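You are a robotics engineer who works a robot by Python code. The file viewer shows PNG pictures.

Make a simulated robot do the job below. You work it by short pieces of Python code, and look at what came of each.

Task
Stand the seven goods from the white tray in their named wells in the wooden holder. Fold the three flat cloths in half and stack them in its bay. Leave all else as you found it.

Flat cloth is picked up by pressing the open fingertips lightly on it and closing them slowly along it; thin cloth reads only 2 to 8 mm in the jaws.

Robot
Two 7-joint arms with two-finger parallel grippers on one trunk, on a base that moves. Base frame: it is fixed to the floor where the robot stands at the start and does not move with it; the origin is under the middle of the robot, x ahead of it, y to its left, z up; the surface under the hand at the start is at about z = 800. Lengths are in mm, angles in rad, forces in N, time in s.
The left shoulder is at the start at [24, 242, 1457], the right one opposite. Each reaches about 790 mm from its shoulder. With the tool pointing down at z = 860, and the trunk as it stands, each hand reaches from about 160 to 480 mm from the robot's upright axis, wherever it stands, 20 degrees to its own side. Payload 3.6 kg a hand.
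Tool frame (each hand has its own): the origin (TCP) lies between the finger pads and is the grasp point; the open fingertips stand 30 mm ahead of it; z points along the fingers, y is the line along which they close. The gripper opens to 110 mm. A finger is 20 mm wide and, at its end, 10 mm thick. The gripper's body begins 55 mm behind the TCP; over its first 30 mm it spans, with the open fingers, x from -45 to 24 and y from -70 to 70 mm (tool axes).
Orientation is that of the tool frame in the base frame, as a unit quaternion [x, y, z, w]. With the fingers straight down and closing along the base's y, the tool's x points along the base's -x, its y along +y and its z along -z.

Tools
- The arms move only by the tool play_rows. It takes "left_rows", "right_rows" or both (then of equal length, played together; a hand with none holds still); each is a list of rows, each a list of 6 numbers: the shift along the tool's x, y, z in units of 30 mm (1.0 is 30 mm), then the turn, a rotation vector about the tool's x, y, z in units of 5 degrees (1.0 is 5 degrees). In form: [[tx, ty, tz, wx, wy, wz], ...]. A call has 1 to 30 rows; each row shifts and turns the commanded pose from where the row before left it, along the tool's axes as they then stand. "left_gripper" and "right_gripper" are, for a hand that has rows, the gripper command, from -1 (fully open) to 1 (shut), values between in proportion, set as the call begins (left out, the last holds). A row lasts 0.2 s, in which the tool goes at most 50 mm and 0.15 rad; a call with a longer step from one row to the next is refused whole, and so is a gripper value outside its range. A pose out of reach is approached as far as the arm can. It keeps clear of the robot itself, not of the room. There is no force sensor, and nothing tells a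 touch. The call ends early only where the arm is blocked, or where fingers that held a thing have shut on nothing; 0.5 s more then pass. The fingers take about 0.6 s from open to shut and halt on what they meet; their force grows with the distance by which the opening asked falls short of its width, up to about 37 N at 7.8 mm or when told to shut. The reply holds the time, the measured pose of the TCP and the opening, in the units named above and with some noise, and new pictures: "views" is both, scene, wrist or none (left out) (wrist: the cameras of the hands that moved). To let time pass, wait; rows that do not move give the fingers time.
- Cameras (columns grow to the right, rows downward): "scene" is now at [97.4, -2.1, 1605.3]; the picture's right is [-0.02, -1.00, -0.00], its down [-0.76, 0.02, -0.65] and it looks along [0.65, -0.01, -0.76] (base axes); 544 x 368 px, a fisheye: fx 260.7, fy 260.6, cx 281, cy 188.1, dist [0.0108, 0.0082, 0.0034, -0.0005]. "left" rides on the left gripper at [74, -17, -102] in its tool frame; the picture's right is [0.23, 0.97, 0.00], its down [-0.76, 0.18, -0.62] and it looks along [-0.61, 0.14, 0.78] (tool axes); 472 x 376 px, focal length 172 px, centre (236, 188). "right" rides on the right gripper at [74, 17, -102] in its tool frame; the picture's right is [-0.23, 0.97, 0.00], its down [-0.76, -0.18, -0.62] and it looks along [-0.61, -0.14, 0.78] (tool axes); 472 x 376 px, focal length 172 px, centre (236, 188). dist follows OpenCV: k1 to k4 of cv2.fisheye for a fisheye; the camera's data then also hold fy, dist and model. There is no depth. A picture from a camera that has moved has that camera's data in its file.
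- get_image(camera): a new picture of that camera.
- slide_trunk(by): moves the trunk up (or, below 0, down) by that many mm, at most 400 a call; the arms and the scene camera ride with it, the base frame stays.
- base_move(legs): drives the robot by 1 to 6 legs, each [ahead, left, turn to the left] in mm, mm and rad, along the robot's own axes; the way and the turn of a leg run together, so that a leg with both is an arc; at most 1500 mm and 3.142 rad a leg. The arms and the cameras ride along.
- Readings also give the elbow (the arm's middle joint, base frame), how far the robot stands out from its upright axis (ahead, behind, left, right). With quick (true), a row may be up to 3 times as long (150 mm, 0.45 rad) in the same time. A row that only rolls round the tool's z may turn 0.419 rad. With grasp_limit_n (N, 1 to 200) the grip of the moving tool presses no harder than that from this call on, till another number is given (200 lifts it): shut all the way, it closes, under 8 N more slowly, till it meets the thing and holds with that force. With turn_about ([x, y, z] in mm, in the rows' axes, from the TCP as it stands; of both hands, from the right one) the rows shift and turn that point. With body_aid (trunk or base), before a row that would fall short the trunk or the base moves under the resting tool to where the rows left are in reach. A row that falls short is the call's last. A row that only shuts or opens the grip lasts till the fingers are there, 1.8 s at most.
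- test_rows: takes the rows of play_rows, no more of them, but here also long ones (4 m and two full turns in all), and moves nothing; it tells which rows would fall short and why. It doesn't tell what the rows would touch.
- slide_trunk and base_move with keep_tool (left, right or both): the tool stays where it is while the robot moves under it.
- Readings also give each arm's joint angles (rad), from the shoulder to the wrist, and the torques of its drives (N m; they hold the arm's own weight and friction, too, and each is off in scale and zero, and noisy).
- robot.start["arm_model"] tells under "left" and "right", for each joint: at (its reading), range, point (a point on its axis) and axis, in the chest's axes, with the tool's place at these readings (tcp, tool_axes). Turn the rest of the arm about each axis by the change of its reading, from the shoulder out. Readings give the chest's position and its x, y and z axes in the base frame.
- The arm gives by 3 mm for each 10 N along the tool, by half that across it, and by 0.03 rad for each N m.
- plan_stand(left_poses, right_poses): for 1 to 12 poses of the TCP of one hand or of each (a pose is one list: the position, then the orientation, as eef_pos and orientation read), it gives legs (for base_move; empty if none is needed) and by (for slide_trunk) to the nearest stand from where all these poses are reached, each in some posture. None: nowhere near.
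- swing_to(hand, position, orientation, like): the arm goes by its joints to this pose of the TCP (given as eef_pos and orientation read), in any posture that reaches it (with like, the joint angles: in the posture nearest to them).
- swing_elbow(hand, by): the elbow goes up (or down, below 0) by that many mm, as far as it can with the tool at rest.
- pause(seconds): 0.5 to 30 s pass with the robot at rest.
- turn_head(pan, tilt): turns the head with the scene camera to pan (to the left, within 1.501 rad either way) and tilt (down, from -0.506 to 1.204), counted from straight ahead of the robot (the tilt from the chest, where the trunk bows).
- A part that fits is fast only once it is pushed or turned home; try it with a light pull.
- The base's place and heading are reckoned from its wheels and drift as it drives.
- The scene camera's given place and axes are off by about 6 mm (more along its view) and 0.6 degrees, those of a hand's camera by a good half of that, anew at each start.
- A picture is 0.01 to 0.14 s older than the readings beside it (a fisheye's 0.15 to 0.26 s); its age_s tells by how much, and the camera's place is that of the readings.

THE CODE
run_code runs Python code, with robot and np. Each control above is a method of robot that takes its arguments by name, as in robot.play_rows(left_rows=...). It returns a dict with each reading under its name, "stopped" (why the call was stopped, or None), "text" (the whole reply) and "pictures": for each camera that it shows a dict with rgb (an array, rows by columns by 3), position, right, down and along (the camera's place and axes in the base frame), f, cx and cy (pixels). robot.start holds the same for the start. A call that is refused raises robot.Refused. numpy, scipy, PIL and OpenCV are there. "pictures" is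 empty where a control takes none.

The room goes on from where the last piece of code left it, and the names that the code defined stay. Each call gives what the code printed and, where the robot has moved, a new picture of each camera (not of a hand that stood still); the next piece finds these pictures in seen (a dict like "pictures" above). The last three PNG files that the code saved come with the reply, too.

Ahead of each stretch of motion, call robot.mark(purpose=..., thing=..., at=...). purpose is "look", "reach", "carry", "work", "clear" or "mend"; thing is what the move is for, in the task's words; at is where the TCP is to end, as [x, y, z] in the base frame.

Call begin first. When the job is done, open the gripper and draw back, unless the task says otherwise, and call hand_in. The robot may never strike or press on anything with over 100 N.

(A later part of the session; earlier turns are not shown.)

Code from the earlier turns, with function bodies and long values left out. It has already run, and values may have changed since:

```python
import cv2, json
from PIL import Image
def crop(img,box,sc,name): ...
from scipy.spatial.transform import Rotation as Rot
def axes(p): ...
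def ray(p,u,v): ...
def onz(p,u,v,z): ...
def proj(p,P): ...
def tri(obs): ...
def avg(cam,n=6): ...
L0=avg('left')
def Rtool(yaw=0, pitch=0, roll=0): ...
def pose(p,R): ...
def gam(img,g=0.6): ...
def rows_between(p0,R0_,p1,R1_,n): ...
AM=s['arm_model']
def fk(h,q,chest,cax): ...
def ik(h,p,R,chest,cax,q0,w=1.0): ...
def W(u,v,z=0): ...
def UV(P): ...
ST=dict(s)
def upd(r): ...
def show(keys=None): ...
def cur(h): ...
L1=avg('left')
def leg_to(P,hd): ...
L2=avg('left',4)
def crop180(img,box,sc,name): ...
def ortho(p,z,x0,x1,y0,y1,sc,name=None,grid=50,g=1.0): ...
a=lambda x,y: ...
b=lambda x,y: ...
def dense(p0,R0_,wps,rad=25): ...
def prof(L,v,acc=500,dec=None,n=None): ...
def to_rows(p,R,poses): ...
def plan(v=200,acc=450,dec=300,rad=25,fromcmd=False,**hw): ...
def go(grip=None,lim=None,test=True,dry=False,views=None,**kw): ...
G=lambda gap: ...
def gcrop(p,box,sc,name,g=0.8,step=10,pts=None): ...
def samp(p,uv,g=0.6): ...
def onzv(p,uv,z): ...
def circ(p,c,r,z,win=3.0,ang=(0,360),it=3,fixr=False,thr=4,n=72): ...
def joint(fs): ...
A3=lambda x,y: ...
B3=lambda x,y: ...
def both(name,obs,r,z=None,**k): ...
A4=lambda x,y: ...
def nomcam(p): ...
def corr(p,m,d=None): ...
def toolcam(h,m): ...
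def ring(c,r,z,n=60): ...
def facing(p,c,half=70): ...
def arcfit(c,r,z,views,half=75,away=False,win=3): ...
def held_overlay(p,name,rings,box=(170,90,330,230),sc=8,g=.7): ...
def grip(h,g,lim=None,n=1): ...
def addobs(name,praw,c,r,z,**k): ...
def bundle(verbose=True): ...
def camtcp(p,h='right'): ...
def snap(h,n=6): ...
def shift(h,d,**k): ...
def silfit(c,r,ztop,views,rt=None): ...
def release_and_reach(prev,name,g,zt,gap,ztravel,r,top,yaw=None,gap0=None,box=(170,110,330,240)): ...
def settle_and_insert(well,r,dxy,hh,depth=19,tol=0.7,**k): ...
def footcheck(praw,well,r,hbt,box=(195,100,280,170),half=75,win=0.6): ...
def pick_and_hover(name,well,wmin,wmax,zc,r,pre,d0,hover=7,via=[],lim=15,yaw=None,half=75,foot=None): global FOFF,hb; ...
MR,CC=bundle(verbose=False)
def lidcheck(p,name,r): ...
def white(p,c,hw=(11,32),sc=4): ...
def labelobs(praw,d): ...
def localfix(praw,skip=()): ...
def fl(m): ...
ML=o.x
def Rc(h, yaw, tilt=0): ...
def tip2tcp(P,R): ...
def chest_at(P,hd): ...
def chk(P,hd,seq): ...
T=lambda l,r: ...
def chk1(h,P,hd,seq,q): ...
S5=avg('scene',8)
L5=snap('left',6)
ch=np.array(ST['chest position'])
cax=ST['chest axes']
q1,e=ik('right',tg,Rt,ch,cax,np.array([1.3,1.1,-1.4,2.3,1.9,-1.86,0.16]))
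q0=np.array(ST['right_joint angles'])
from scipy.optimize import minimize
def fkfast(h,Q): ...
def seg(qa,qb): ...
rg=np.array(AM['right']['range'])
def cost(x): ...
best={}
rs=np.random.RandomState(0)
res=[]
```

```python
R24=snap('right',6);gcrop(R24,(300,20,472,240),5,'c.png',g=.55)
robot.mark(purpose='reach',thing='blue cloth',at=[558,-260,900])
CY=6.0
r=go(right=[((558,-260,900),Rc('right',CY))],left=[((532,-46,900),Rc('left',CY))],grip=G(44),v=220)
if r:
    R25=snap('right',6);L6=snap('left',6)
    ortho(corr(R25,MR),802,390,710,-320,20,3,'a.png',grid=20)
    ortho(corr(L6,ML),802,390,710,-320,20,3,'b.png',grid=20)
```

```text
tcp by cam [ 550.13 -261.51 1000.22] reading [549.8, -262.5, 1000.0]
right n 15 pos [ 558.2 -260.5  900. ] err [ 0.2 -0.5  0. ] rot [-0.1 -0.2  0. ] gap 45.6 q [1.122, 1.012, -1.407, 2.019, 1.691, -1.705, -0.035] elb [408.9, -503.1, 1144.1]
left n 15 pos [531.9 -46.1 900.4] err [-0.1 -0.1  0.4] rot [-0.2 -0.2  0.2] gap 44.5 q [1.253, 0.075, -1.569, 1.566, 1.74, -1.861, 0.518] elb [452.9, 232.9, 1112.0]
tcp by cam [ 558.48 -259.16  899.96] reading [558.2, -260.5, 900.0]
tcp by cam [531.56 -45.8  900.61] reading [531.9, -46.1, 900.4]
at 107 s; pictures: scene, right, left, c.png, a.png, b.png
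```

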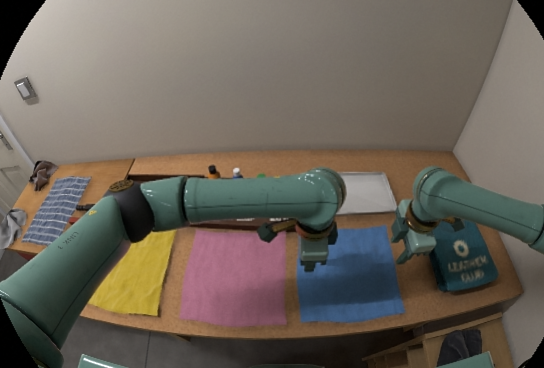

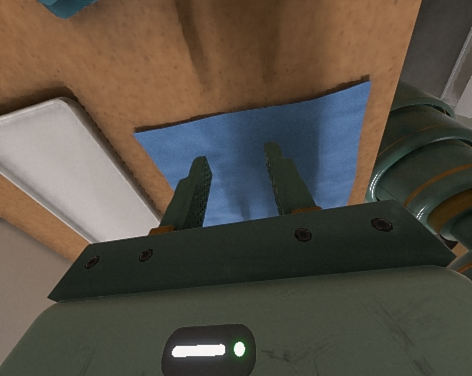

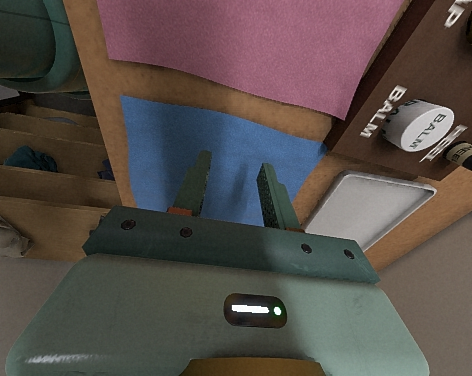

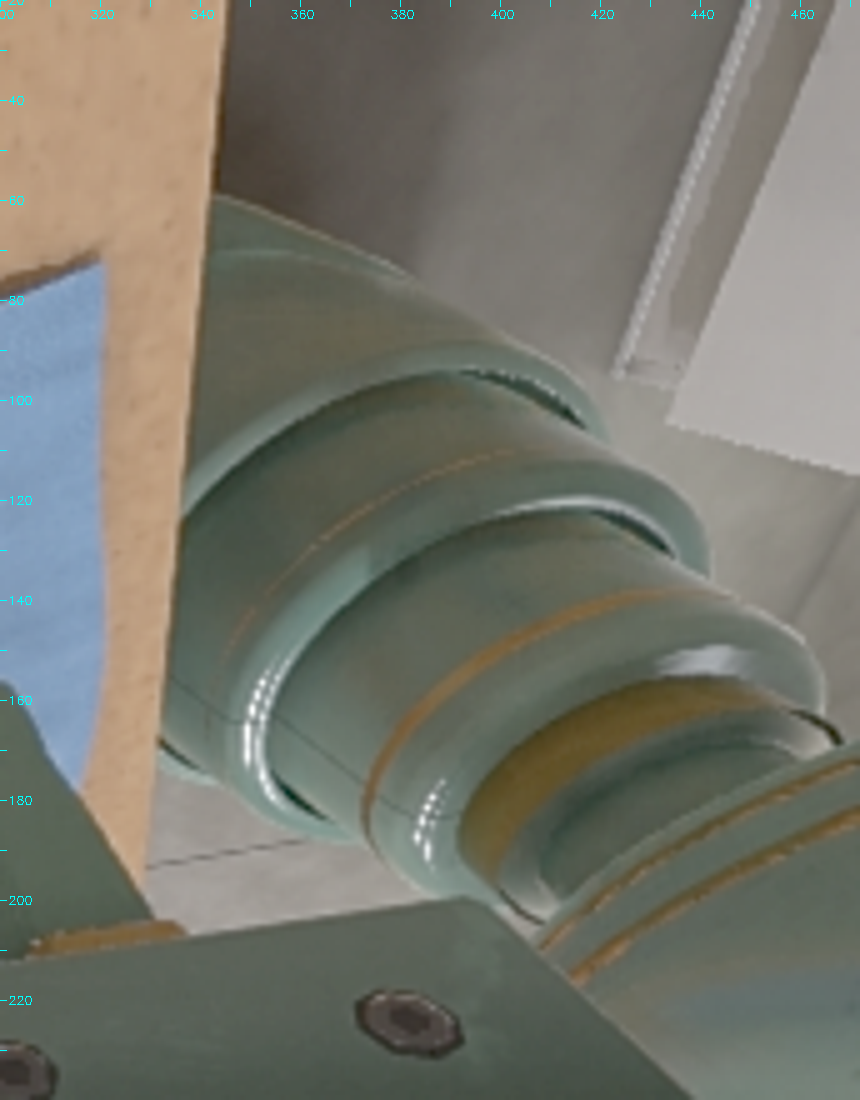

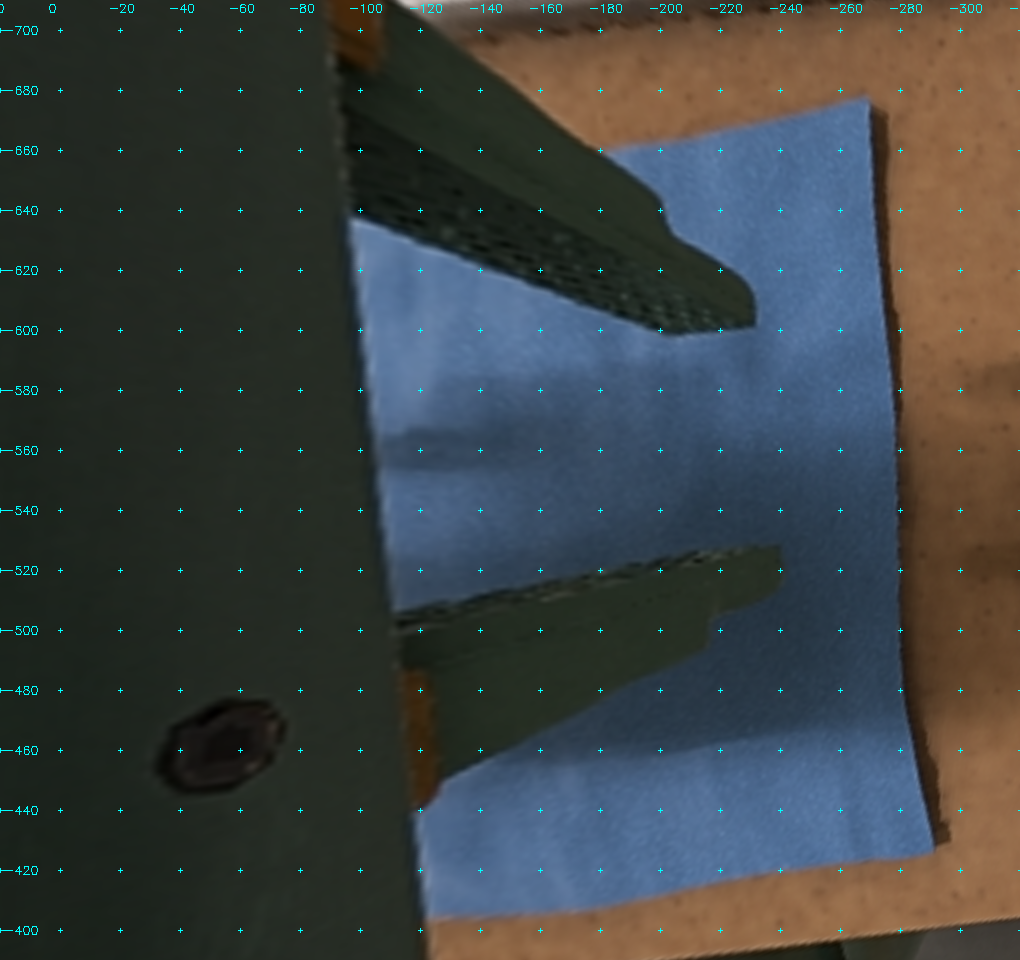

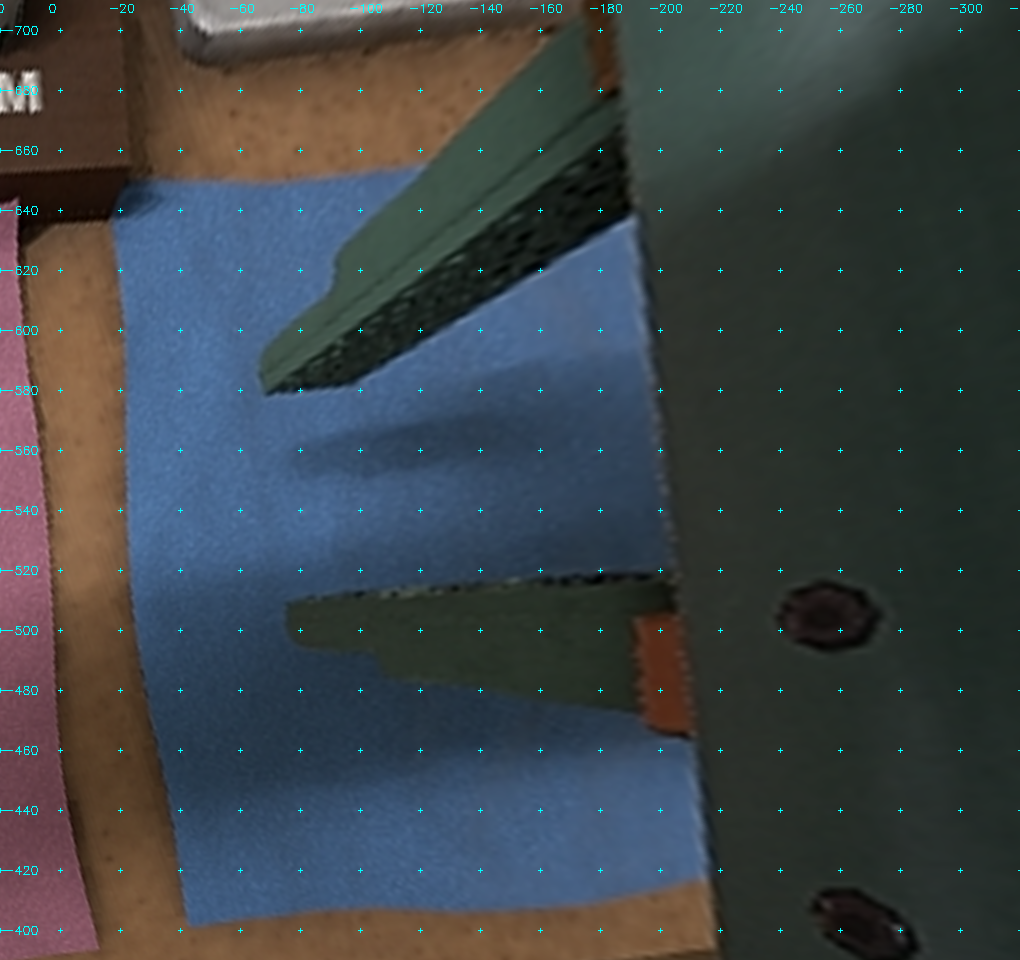

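```python
def clothmask(p,col):
    hsv=cv2.cvtColor(cv2.GaussianBlur(p['rgb'],(0,0),.6),cv2.COLOR_RGB2HSV).astype(int);H,S_,V_=hsv[...,0],hsv[...,1],hsv[...,2]
    if col=='blue': m=(H>96)&(H<118)&(S_>60)&(V_>35)
    if col=='pink': m=(H>155)&(H<177)&(S_>50)&(V_>50)
    if col=='yellow': m=(H>21)&(H<33)&(S_>120)&(V_>60)
    n,l,st,_=cv2.connectedComponentsWithStats(m.astype(np.uint8));return l==1+st[1:,4].argmax()
gcrop(R24,(150,60,335,130),8,'a.png',step=5);gcrop(R25,(125,70,380,145),6,'b.png',step=5)
```

```text
at 107 s; pictures: a.png, b.png
```

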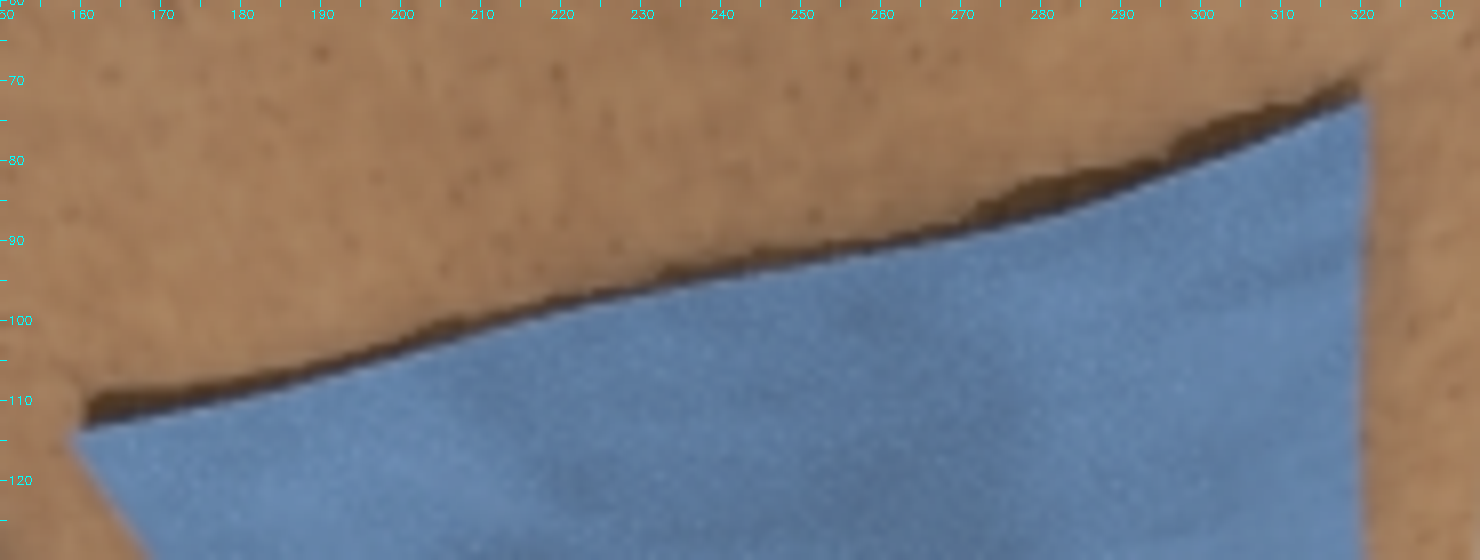

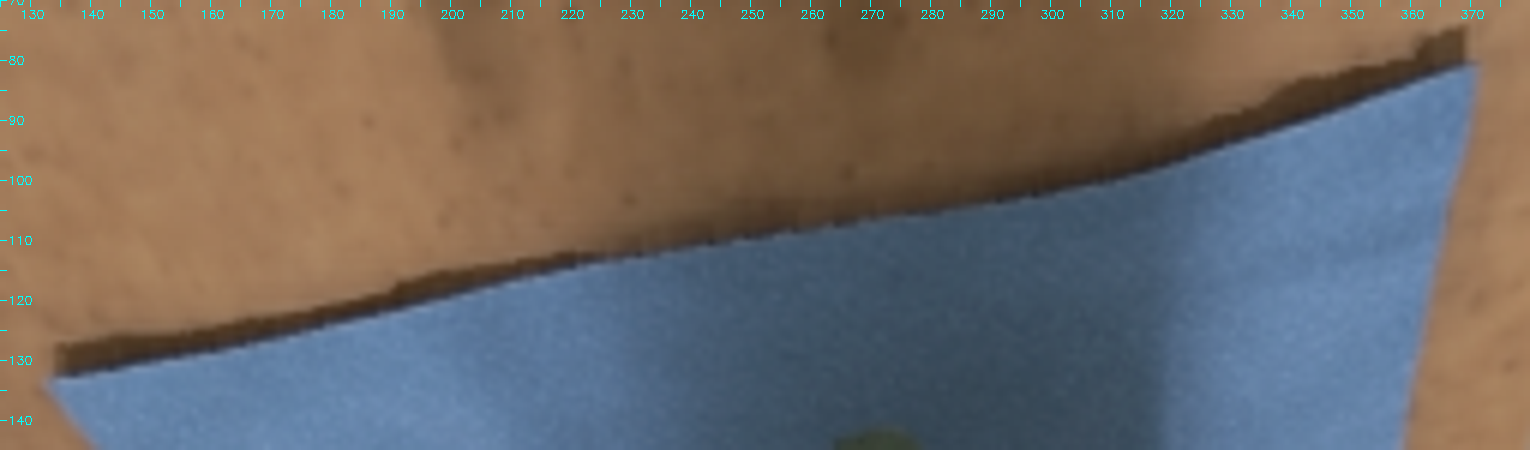

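```python
cA,cB=corr(R24,MR),corr(R25,MR)
print(tri([(cA,150+72/8,60+433/8),(cB,125+46/6,70+380/6)]),tri([(cA,150+1368/8,60+96/8),(cB,125+1477/6,70+62/6)]))
def plane_z(pa,pb,box,zs):
    out=[]
    for z in zs:
        A=ortho(pa,z,*box,1.5,grid=0).astype(np.float32).mean(-1);B=ortho(pb,z,*box,1.5,grid=0).astype(np.float32).mean(-1)
        hp=lambda I:cv2.GaussianBlur(I,(0,0),1.5)-cv2.GaussianBlur(I,(0,0),6)
        m=cv2.matchTemplate(hp(B),hp(A)[9:-9,9:-9],cv2.TM_CCOEFF_NORMED);i,j=np.unravel_index(m.argmax(),m.shape);out.append((z,round(float(m.max()),3),(9-i)/1.5,(9-j)/1.5))
    return out
print(plane_z(cA,cB,(410,700,-345,-300),range(790,813,3)))
# left: length of the same edges seen from the earlier, higher left views
cl=corr(L6,ML);l5=corr(L5,ML)
print('left: near corner',onz(cl,121,95.5,802),' holder corner',tri([(cl,333,146),(l5,115.5,160.5)]),tri([(cl,345,120),(l5,143,159)]))
q=circ(cl,(694,33),20.7,850.5,win=5);print('balm lid by left',q['c'],q['r'],q['n'])
q2=circ(l5,(689,123),24.8,841,win=5);print('soap lid by left',q2['c'],q2['r'],q2['n'])
```

```text
(array([ 677.57479927, -268.84267125,  799.97224336]), [array([-0.6, -0.2]), array([0.9, 0.3])]) (array([ 423.8492541 , -291.01209763,  798.29111423]), [array([ 0., -0.]), array([-0.1,  0. ])])
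[(790, 0.662, np.float64(0.6666666666666666), np.float64(-0.6666666666666666)), (793, 0.7, np.float64(0.6666666666666666), np.float64(-0.6666666666666666)), (796, 0.716, np.float64(0.6666666666666666), np.float64(-0.6666666666666666)), (799, 0.702, np.float64(0.6666666666666666), np.float64(-0.6666666666666666)), (802, 0.657, np.float64(0.6666666666666666), np.float64(-0.6666666666666666)), (805, 0.588, np.float64(0.6666666666666666), np.float64(-0.6666666666666666)), (808, 0.504, np.float64(0.6666666666666666), np.float64(-0.6666666666666666)), (811, 0.402, np.float64(0.6666666666666666), np.float64(-0.6666666666666666))]
left: near corner [402.27529122 -42.86975996 802.        ]  holder corner (array([623.24131658,  -7.08430695, 842.12733884]), [array([-0. ,  0.4]), array([ 0.3, -0.1])]) (array([636.99146194,  14.7591151 , 806.97741959]), [array([-2.8, -0.8]), array([-0.1,  1.8])])
balm lid by left [687.81452762  35.15388591] 20.184384932267417 65
soap lid by left [685.64429462 124.48239419] 24.66932472254979 52
at 107 s; pictures: none, as the robot has not moved
```

```python
CY=5.7
PR=np.array([548.8,-258.5]);PL=np.array([528.3,-43.8])
robot.mark(purpose='reach',thing='blue cloth',at=[548.8,-258.5,827])
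r=go(right=[((*PR,850),Rc('right',CY)),((*PR,830),None)],left=[((*PL,850),Rc('left',CY)),((*PL,830),None)],v=120,dec=120)
def force(h):
    q=np.array(ST[h+'_joint angles']);ch=np.array(ST['chest position']);cax=ST['chest axes']
    P=fk(h,q,ch,cax)[0];J=np.array([(fk(h,q+1e-4*np.eye(7)[i],ch,cax)[0]-P)/1e-4 for i in range(7)])/1000
    return J,np.array(ST[h+'_joint torques'])
def dforce(h,t0):
    J,t=force(h);return np.round(-np.linalg.lstsq(J[:4],(t-t0)[:4],rcond=None)[0],1),round(float(-J[:4,2]@(t-t0)[:4]/(J[:4,2]@J[:4,2])),1)
T0={h:force(h)[1] for h in('left','right')};print(T0)
def both_views(name,box=(150,70,330,230),sc=4,g=.7,n=3):
    ps=[avg(h,n) for h in('left','right')]
    Image.fromarray(np.hstack([np.array(Image.fromarray(gam(p['rgb'],g)).crop(box).resize(((box[2]-box[0])*sc,(box[3]-box[1])*sc),Image.BICUBIC)) for p in ps])).save(name);return ps
ps=both_views('a.png')
```

```text
right n 6 pos [ 548.3 -259.9  830.4] err [-0.5 -1.4  0.4] rot [ 0.2 -0.1  0.1] gap 45.6 q [0.974, 0.96, -1.431, 1.909, 1.492, -1.538, -0.122] elb [402.1, -493.0, 1111.9]
left n 6 pos [528.9 -44.2 829.8] err [ 0.6 -0.4 -0.2] rot [ 0.3  0.  -0. ] gap 44.5 q [1.117, 0.051, -1.609, 1.426, 1.557, -1.733, 0.379] elb [434.0, 223.0, 1074.0]
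{'left': array([13.97, -2.74,  7.88,  2.84,  0.03,  0.  ,  0.13]), 'right': array([10.19,  4.93,  6.21,  2.97, -0.05, -0.11, -0.02])}
at 109 s; pictures: scene, right, left, a.png
```

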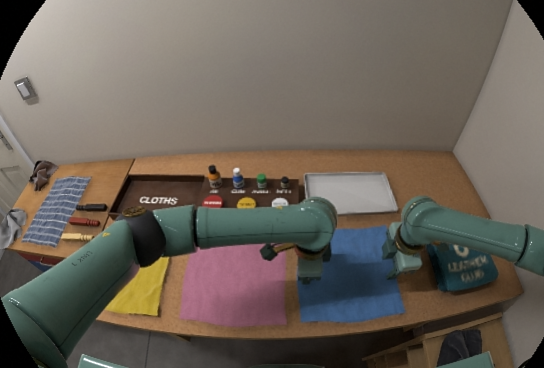

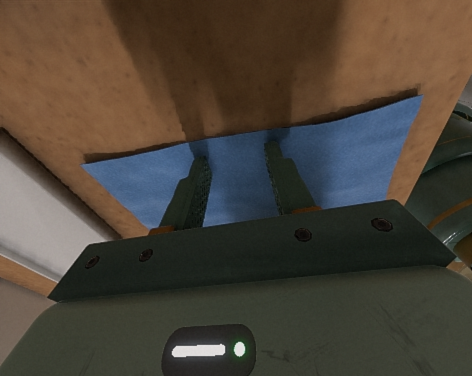

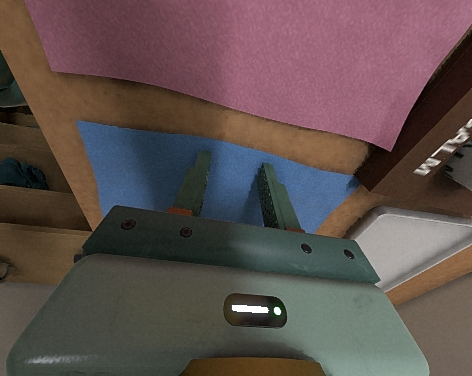

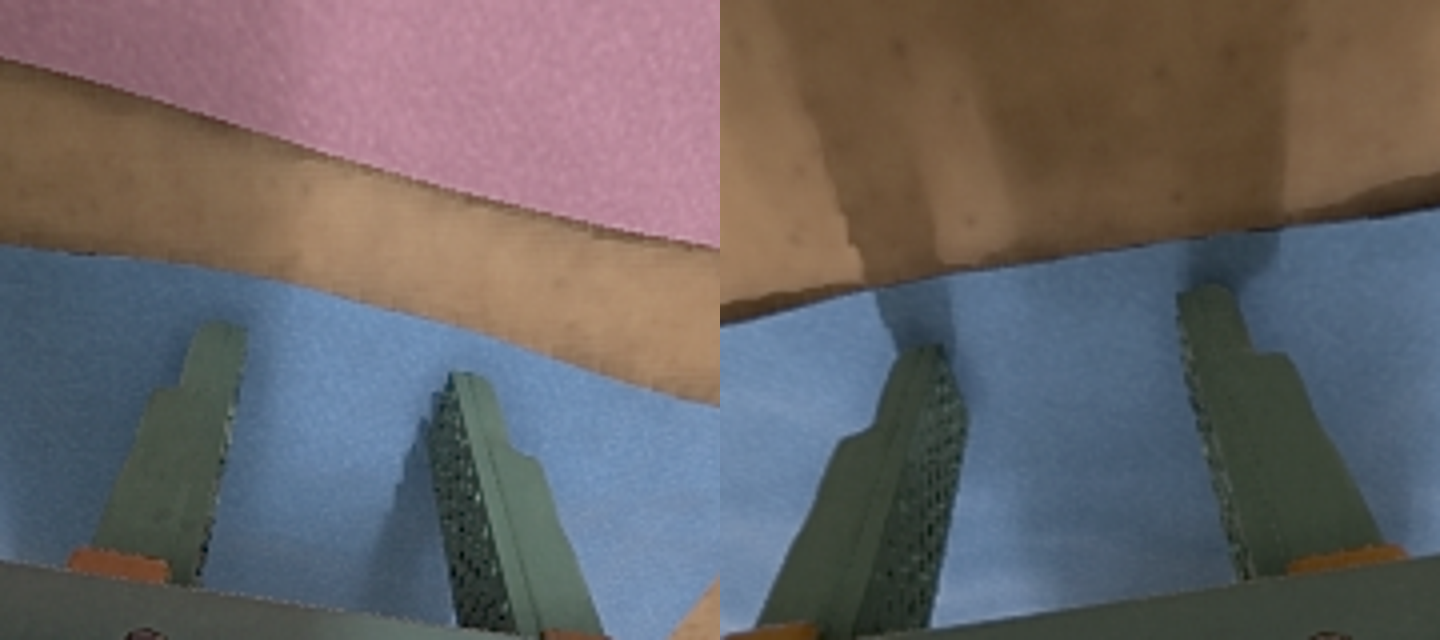

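```python
def press(dl,dr):
    z0={h:cur(h)[0][2] for h in('left','right')}
    r=upd(robot.play_rows(left_rows=[[0,0,dl/60,0,0,0]]*2,right_rows=[[0,0,dr/60,0,0,0]]*2))
    for h in z0: print(h,cur(h)[0],'moved',round(z0[h]-cur(h)[0][2],1),'force',dforce(h,T0[h]))
robot.mark(purpose='work',thing='blue cloth: press and pinch its midline',at=[548.8,-258.5,826])
press(4,4)
ps=both_views('a.png')
```

```text
left [528.8 -44.5 828.3] moved 1.5 force (array([1.1, 0.2, 7.6]), 8.1)
right [ 547.6 -259.6  828.9] moved 1.5 force (array([-3.5, -2. , 11.6]), 7.4)
at 110 s; pictures: scene, right, a.png
```

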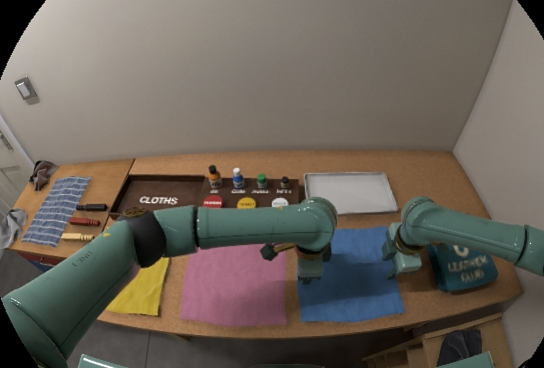

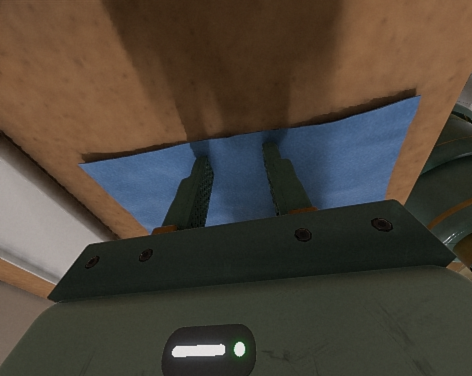

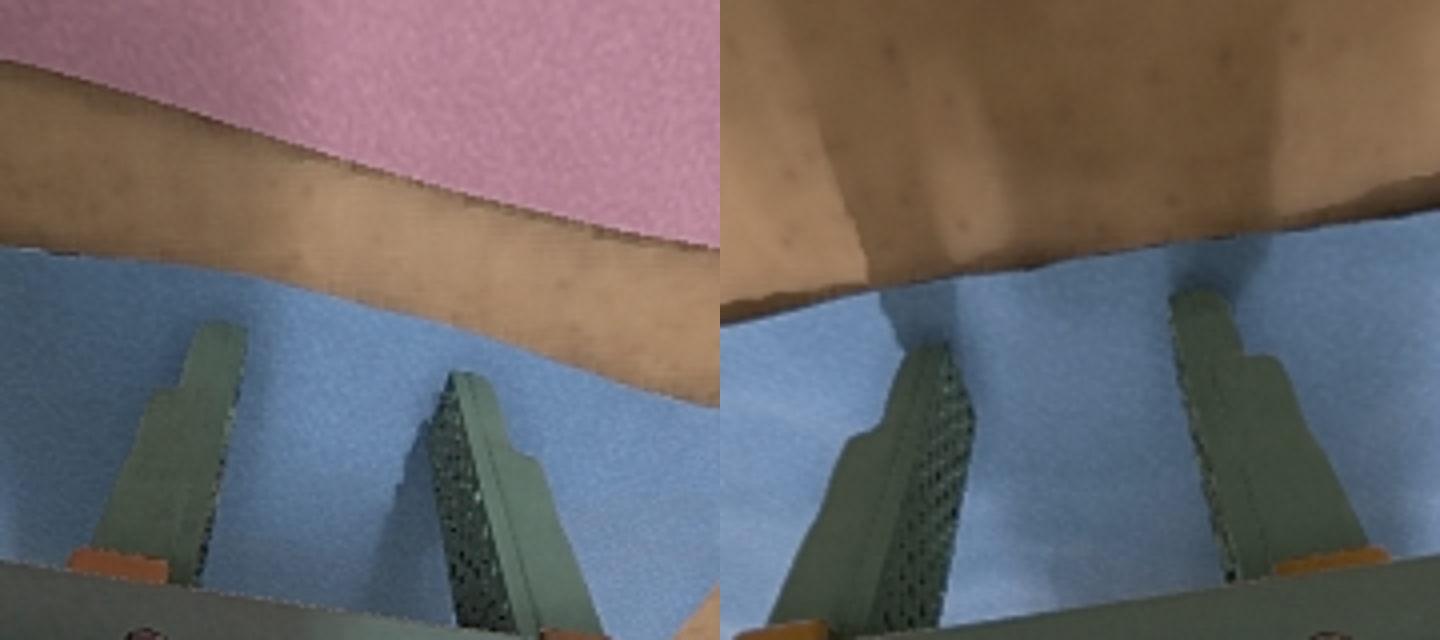

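```python
LR=('left','right')
grip(LR,G(33),20);grip(LR,G(22))
ps=both_views('a.png')
for h in LR: print(h,cur(h)[0],dforce(h,T0[h]))
```

```text
gap 31.9 33.1 t 111.0
gap 19.8 21.3 t 112.0
left [528.  -44.6 828.5] (array([-1.7, -0.1,  8. ]), 7.2)
right [ 547.2 -259.6  828.8] (array([-1.6, -0.4,  6.8]), 5.1)
at 112 s; pictures: scene, right, left, a.png
```

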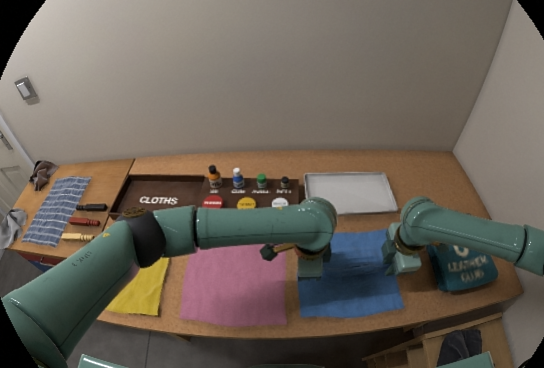

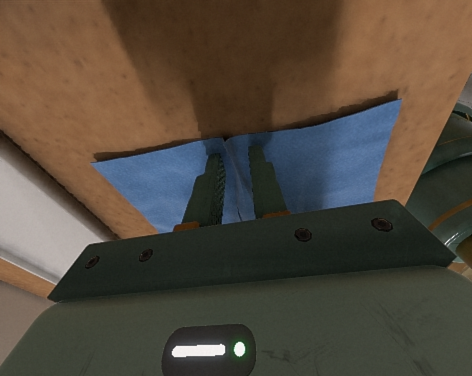

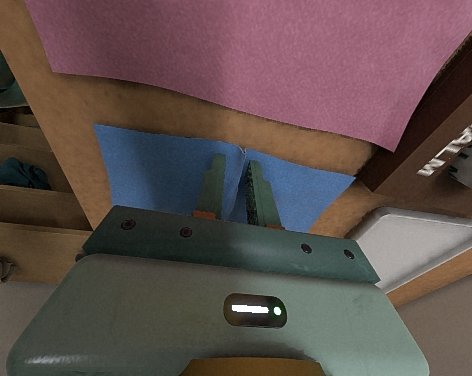

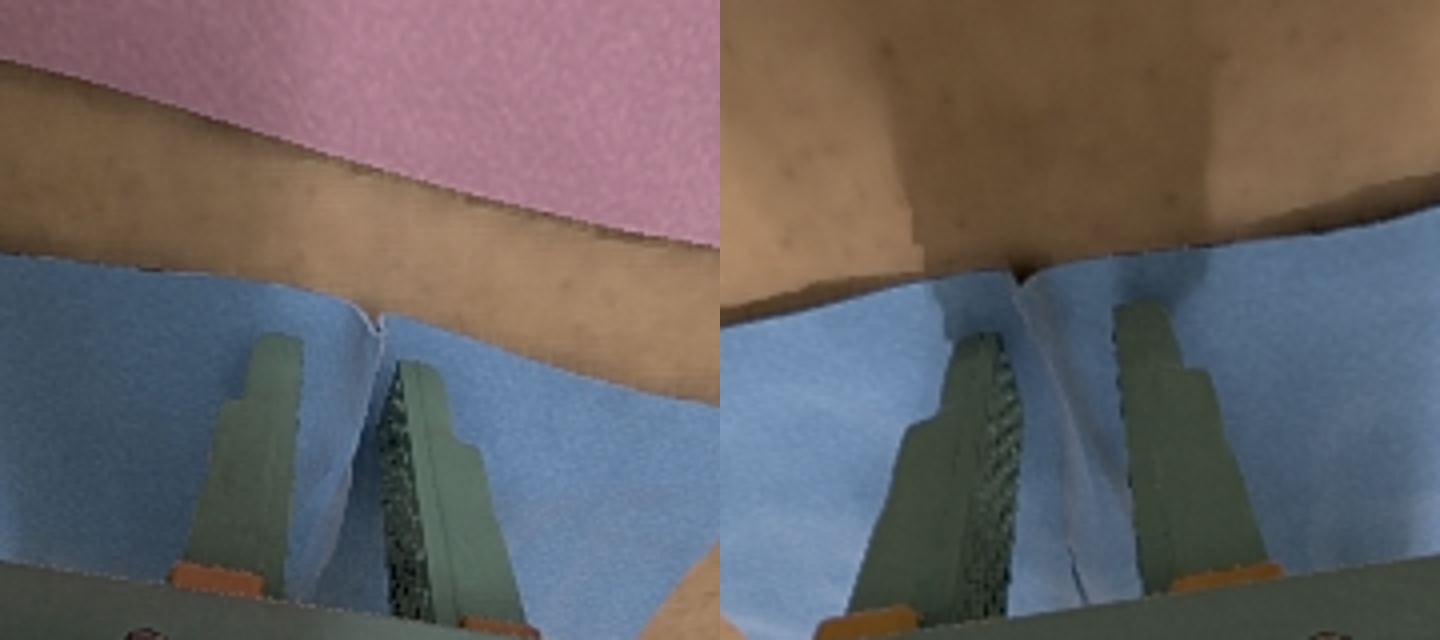

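```python
grip(LR,1,25)
ps=both_views('a.png')
for h in LR: print(h,cur(h)[0],dforce(h,T0[h]))
ortho(corr(ps[1],MR),799,390,710,-320,-180,3,'b.png',grid=20)
ortho(corr(ps[0],ML),799,390,710,-120,20,3,'c.png',grid=20)
```

```text
gap 2.3 2.3 t 113.6
left [528.7 -44.2 828.4] (array([-1.2,  1.2,  7. ]), 5.5)
right [ 548.1 -259.4  828.6] (array([-2.7, -1.7,  8.1]), 4.8)
at 114 s; pictures: scene, right, left, a.png, b.png, c.png
```

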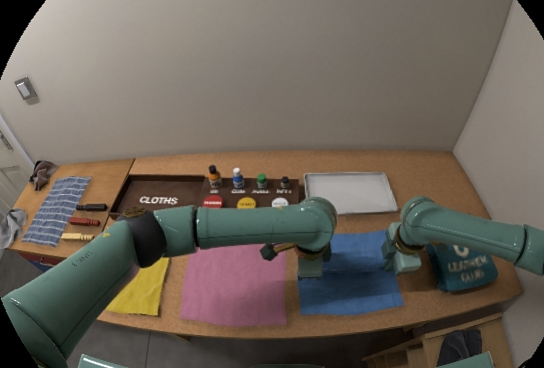

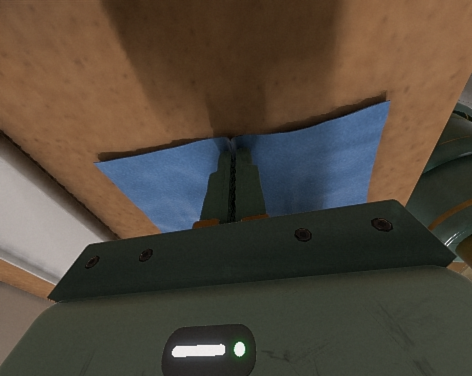

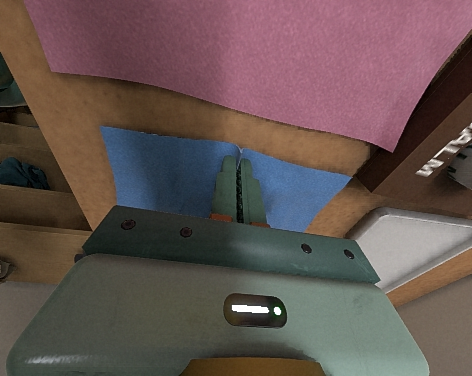

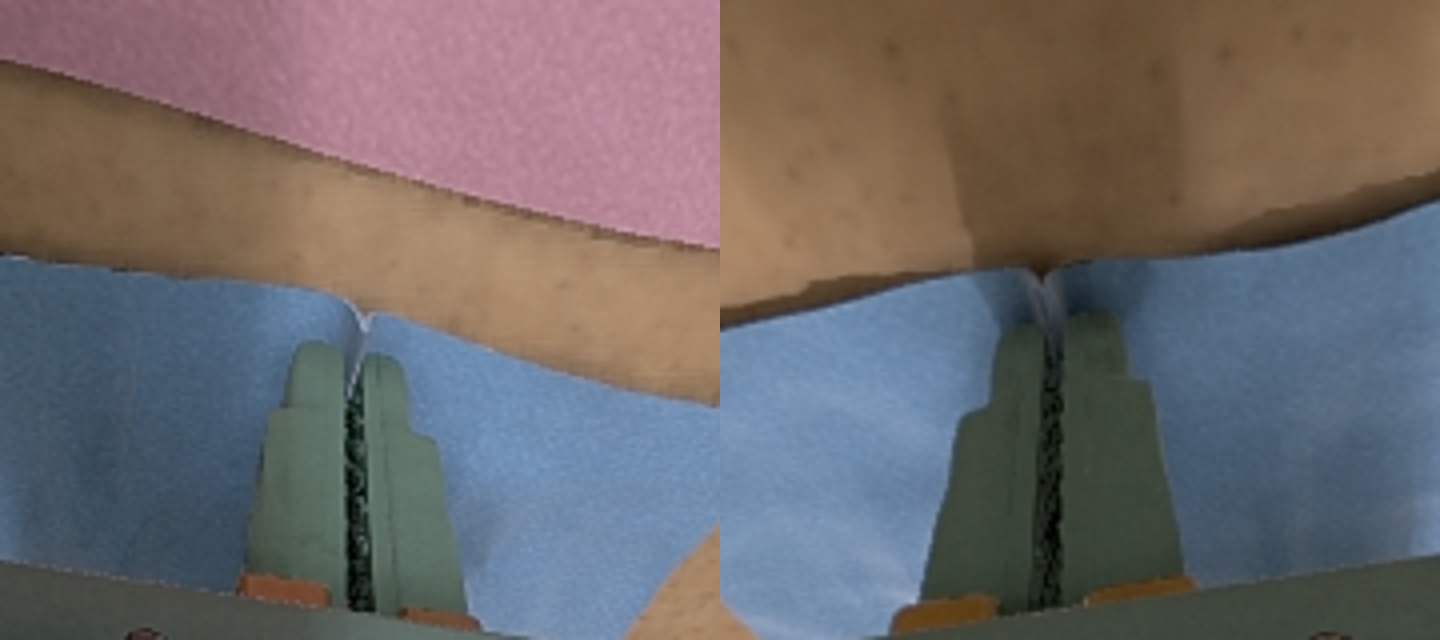

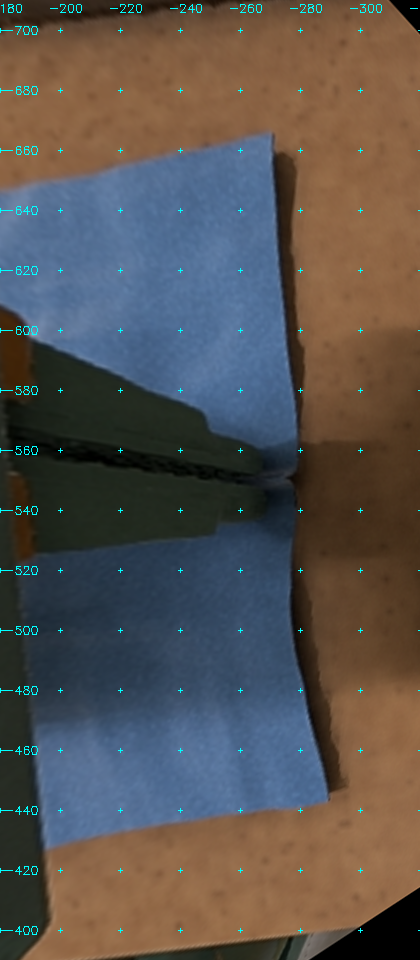

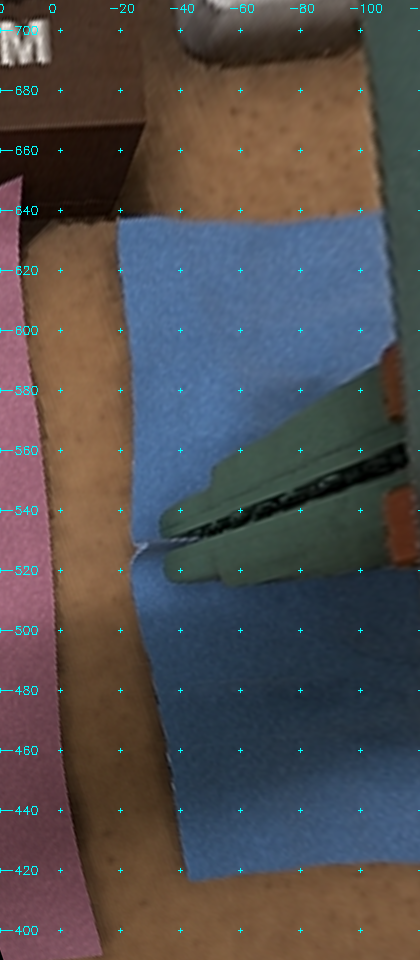

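```python
def both_shift(d,**k):
    return go(**{h:[(cur(h)[0]+np.array(d,float),None)] for h in LR},**k)
robot.mark(purpose='work',thing='fold the blue cloth by lifting its midline',at=[548,-259,978])
r=both_shift([0,0,152],v=110,acc=250,dec=200)
ps=both_views('a.png',box=(130,50,350,230),sc=3)
S6=avg('scene',4);crop(S6['rgb'],(270,190,450,320),7,'b.png')
```

```text
left n 10 pos [528.4 -44.4 978.1] err [-0.3 -0.2 -2.3] rot [-0.1  0.1  0.1] gap 2.3 q [1.428, 0.089, -1.531, 1.674, 1.979, -1.974, 0.646] elb [471.1, 239.0, 1163.1]
right n 10 pos [ 548.2 -260.   978.5] err [ 0.1 -0.6 -2.1] rot [-0.   0.2  0.1] gap 2.3 q [1.297, 1.075, -1.374, 2.157, 1.955, -1.887, 0.106] elb [410.1, -514.0, 1180.0]
at 118 s; pictures: scene, right, left, a.png, b.png
```

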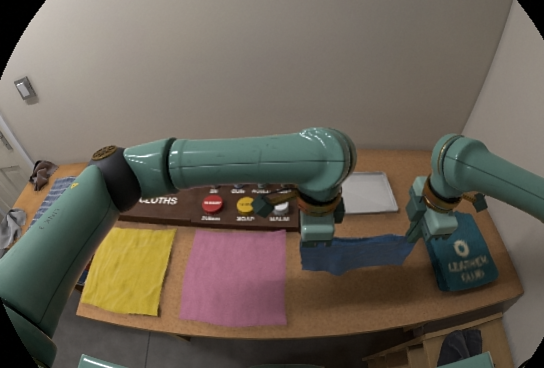

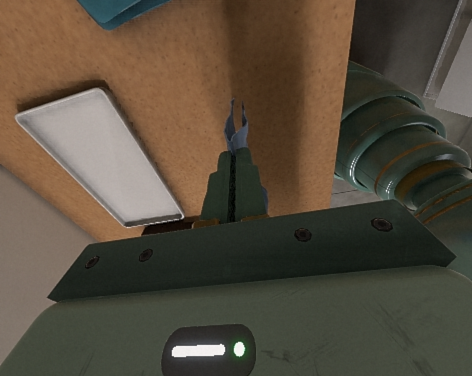

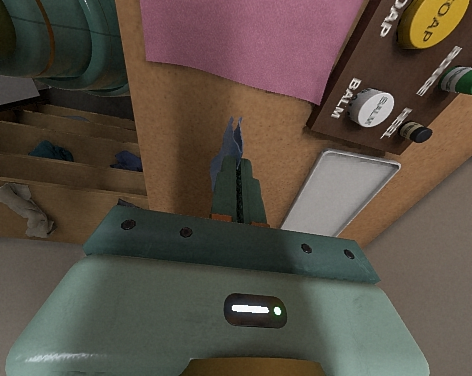

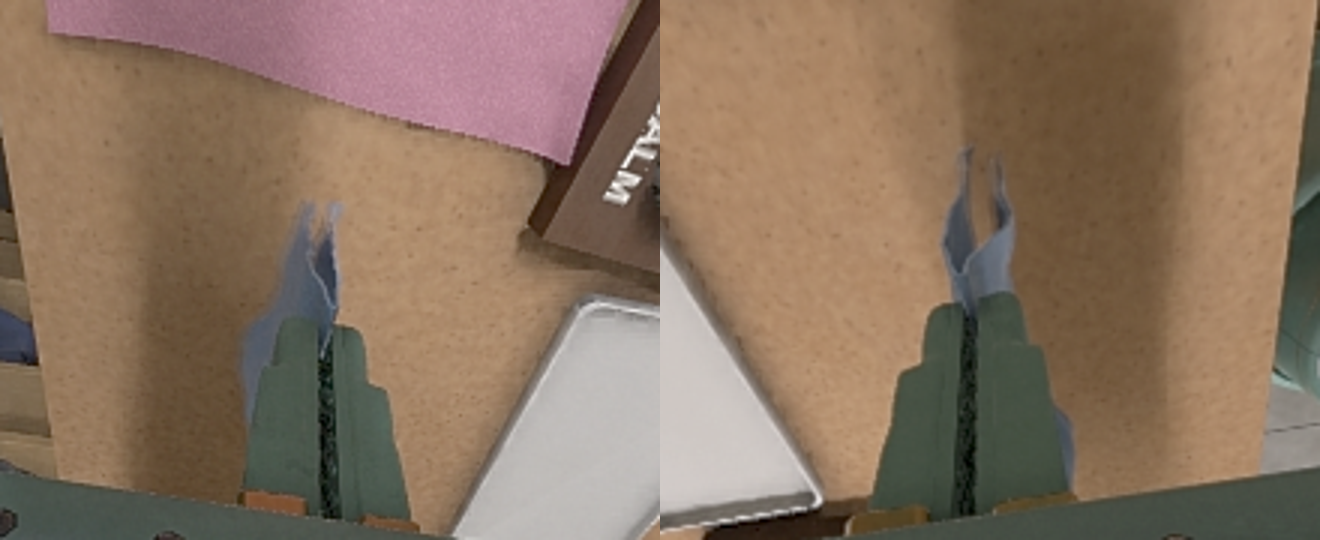

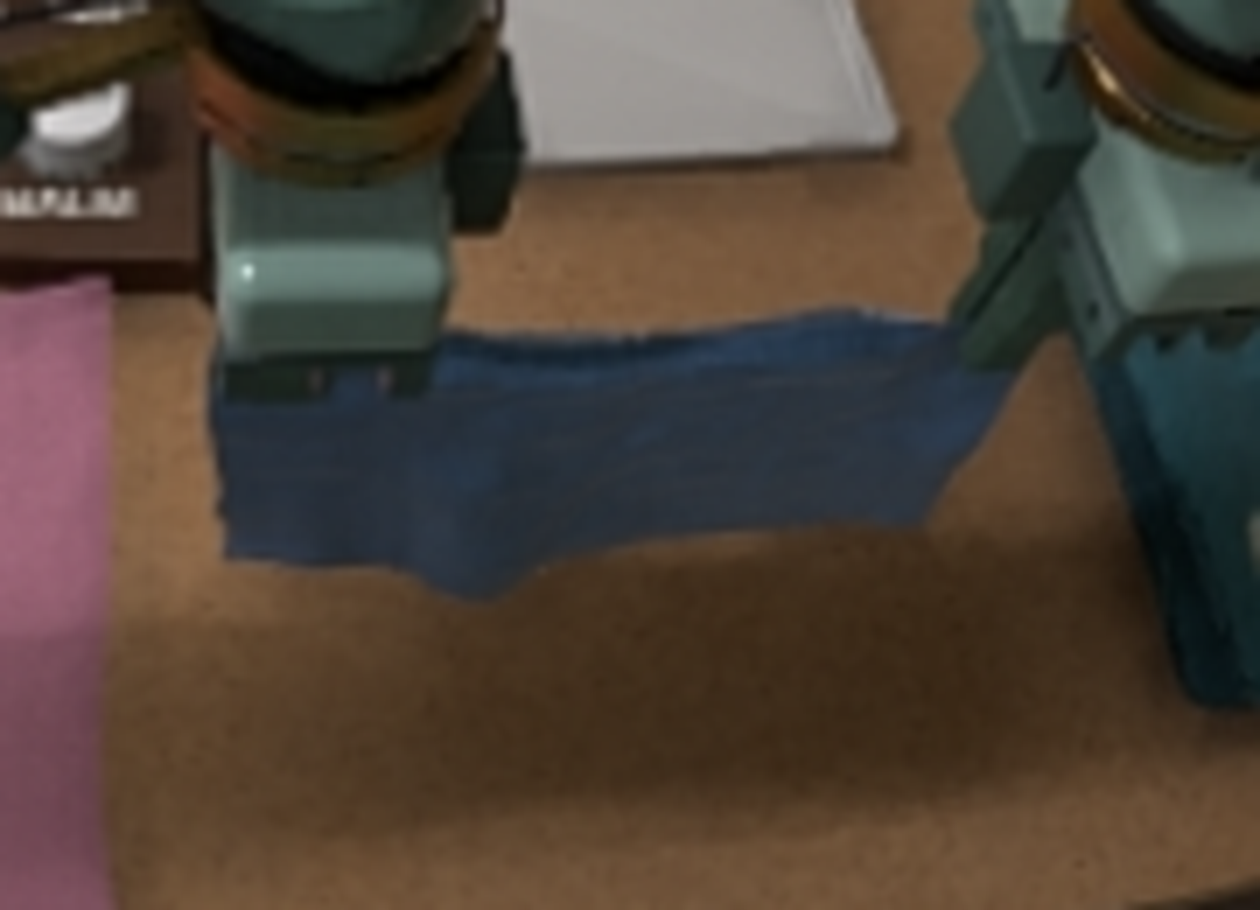

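```python
ax_=np.array(ST['robot x, y, heading'][:2])
def near_axis(p,u,v):
    d=ray(p,u,v);o=p['position'];t=(ax_-o[:2])@d[:2]/(d[:2]@d[:2]);P=o+t*d;return np.round([np.linalg.norm(P[:2]-ax_),P[2]])
print([near_axis(cA,*x) for x in [(464,158),(443,130),(421,105),(380,72),(348,60),(360,187),(338,175),(378,194)]])
l0,l1=corr(L0,ML),corr(L1,ML)
for z in (50,150,250,350): print(z,[np.round(onz(l0,u,v,z)[:2]) for u,v in[(205,1),(230,9),(250,13),(262,17),(284,8)]])
print('wheel',tri([(l0,262,17),(l1,261,13)]))
gcrop(L1,(200,0,472,120),5,'a.png',g=.45)
gcrop(S5,(60,290,260,368),7,'b.png',g=.45)
gcrop(L2,(190,0,400,170),6,'c.png',g=.45)
```

```text
[array([ 67., 781.]), array([ 97., 707.]), array([129., 620.]), array([182., 429.]), array([205., 222.]), array([111., 691.]), array([135., 607.]), array([ 90., 738.])]
50 [array([176., -74.]), array([175.,  35.]), array([167., 123.]), array([167., 179.]), array([119., 263.])]
150 [array([189., -58.]), array([188.,  41.]), array([181., 120.]), array([181., 171.]), array([137., 247.])]
250 [array([202., -43.]), array([201.,  46.]), array([195., 118.]), array([195., 163.]), array([155., 231.])]
350 [array([215., -27.]), array([214.,  51.]), array([209., 115.]), array([208., 154.]), array([174., 215.])]
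wheel (array([  41.06690142,  240.61387365, -828.25931911]), [array([-0.9, -1.2]), array([1. , 1.3])])
at 118 s; pictures: a.png, b.png, c.png
```

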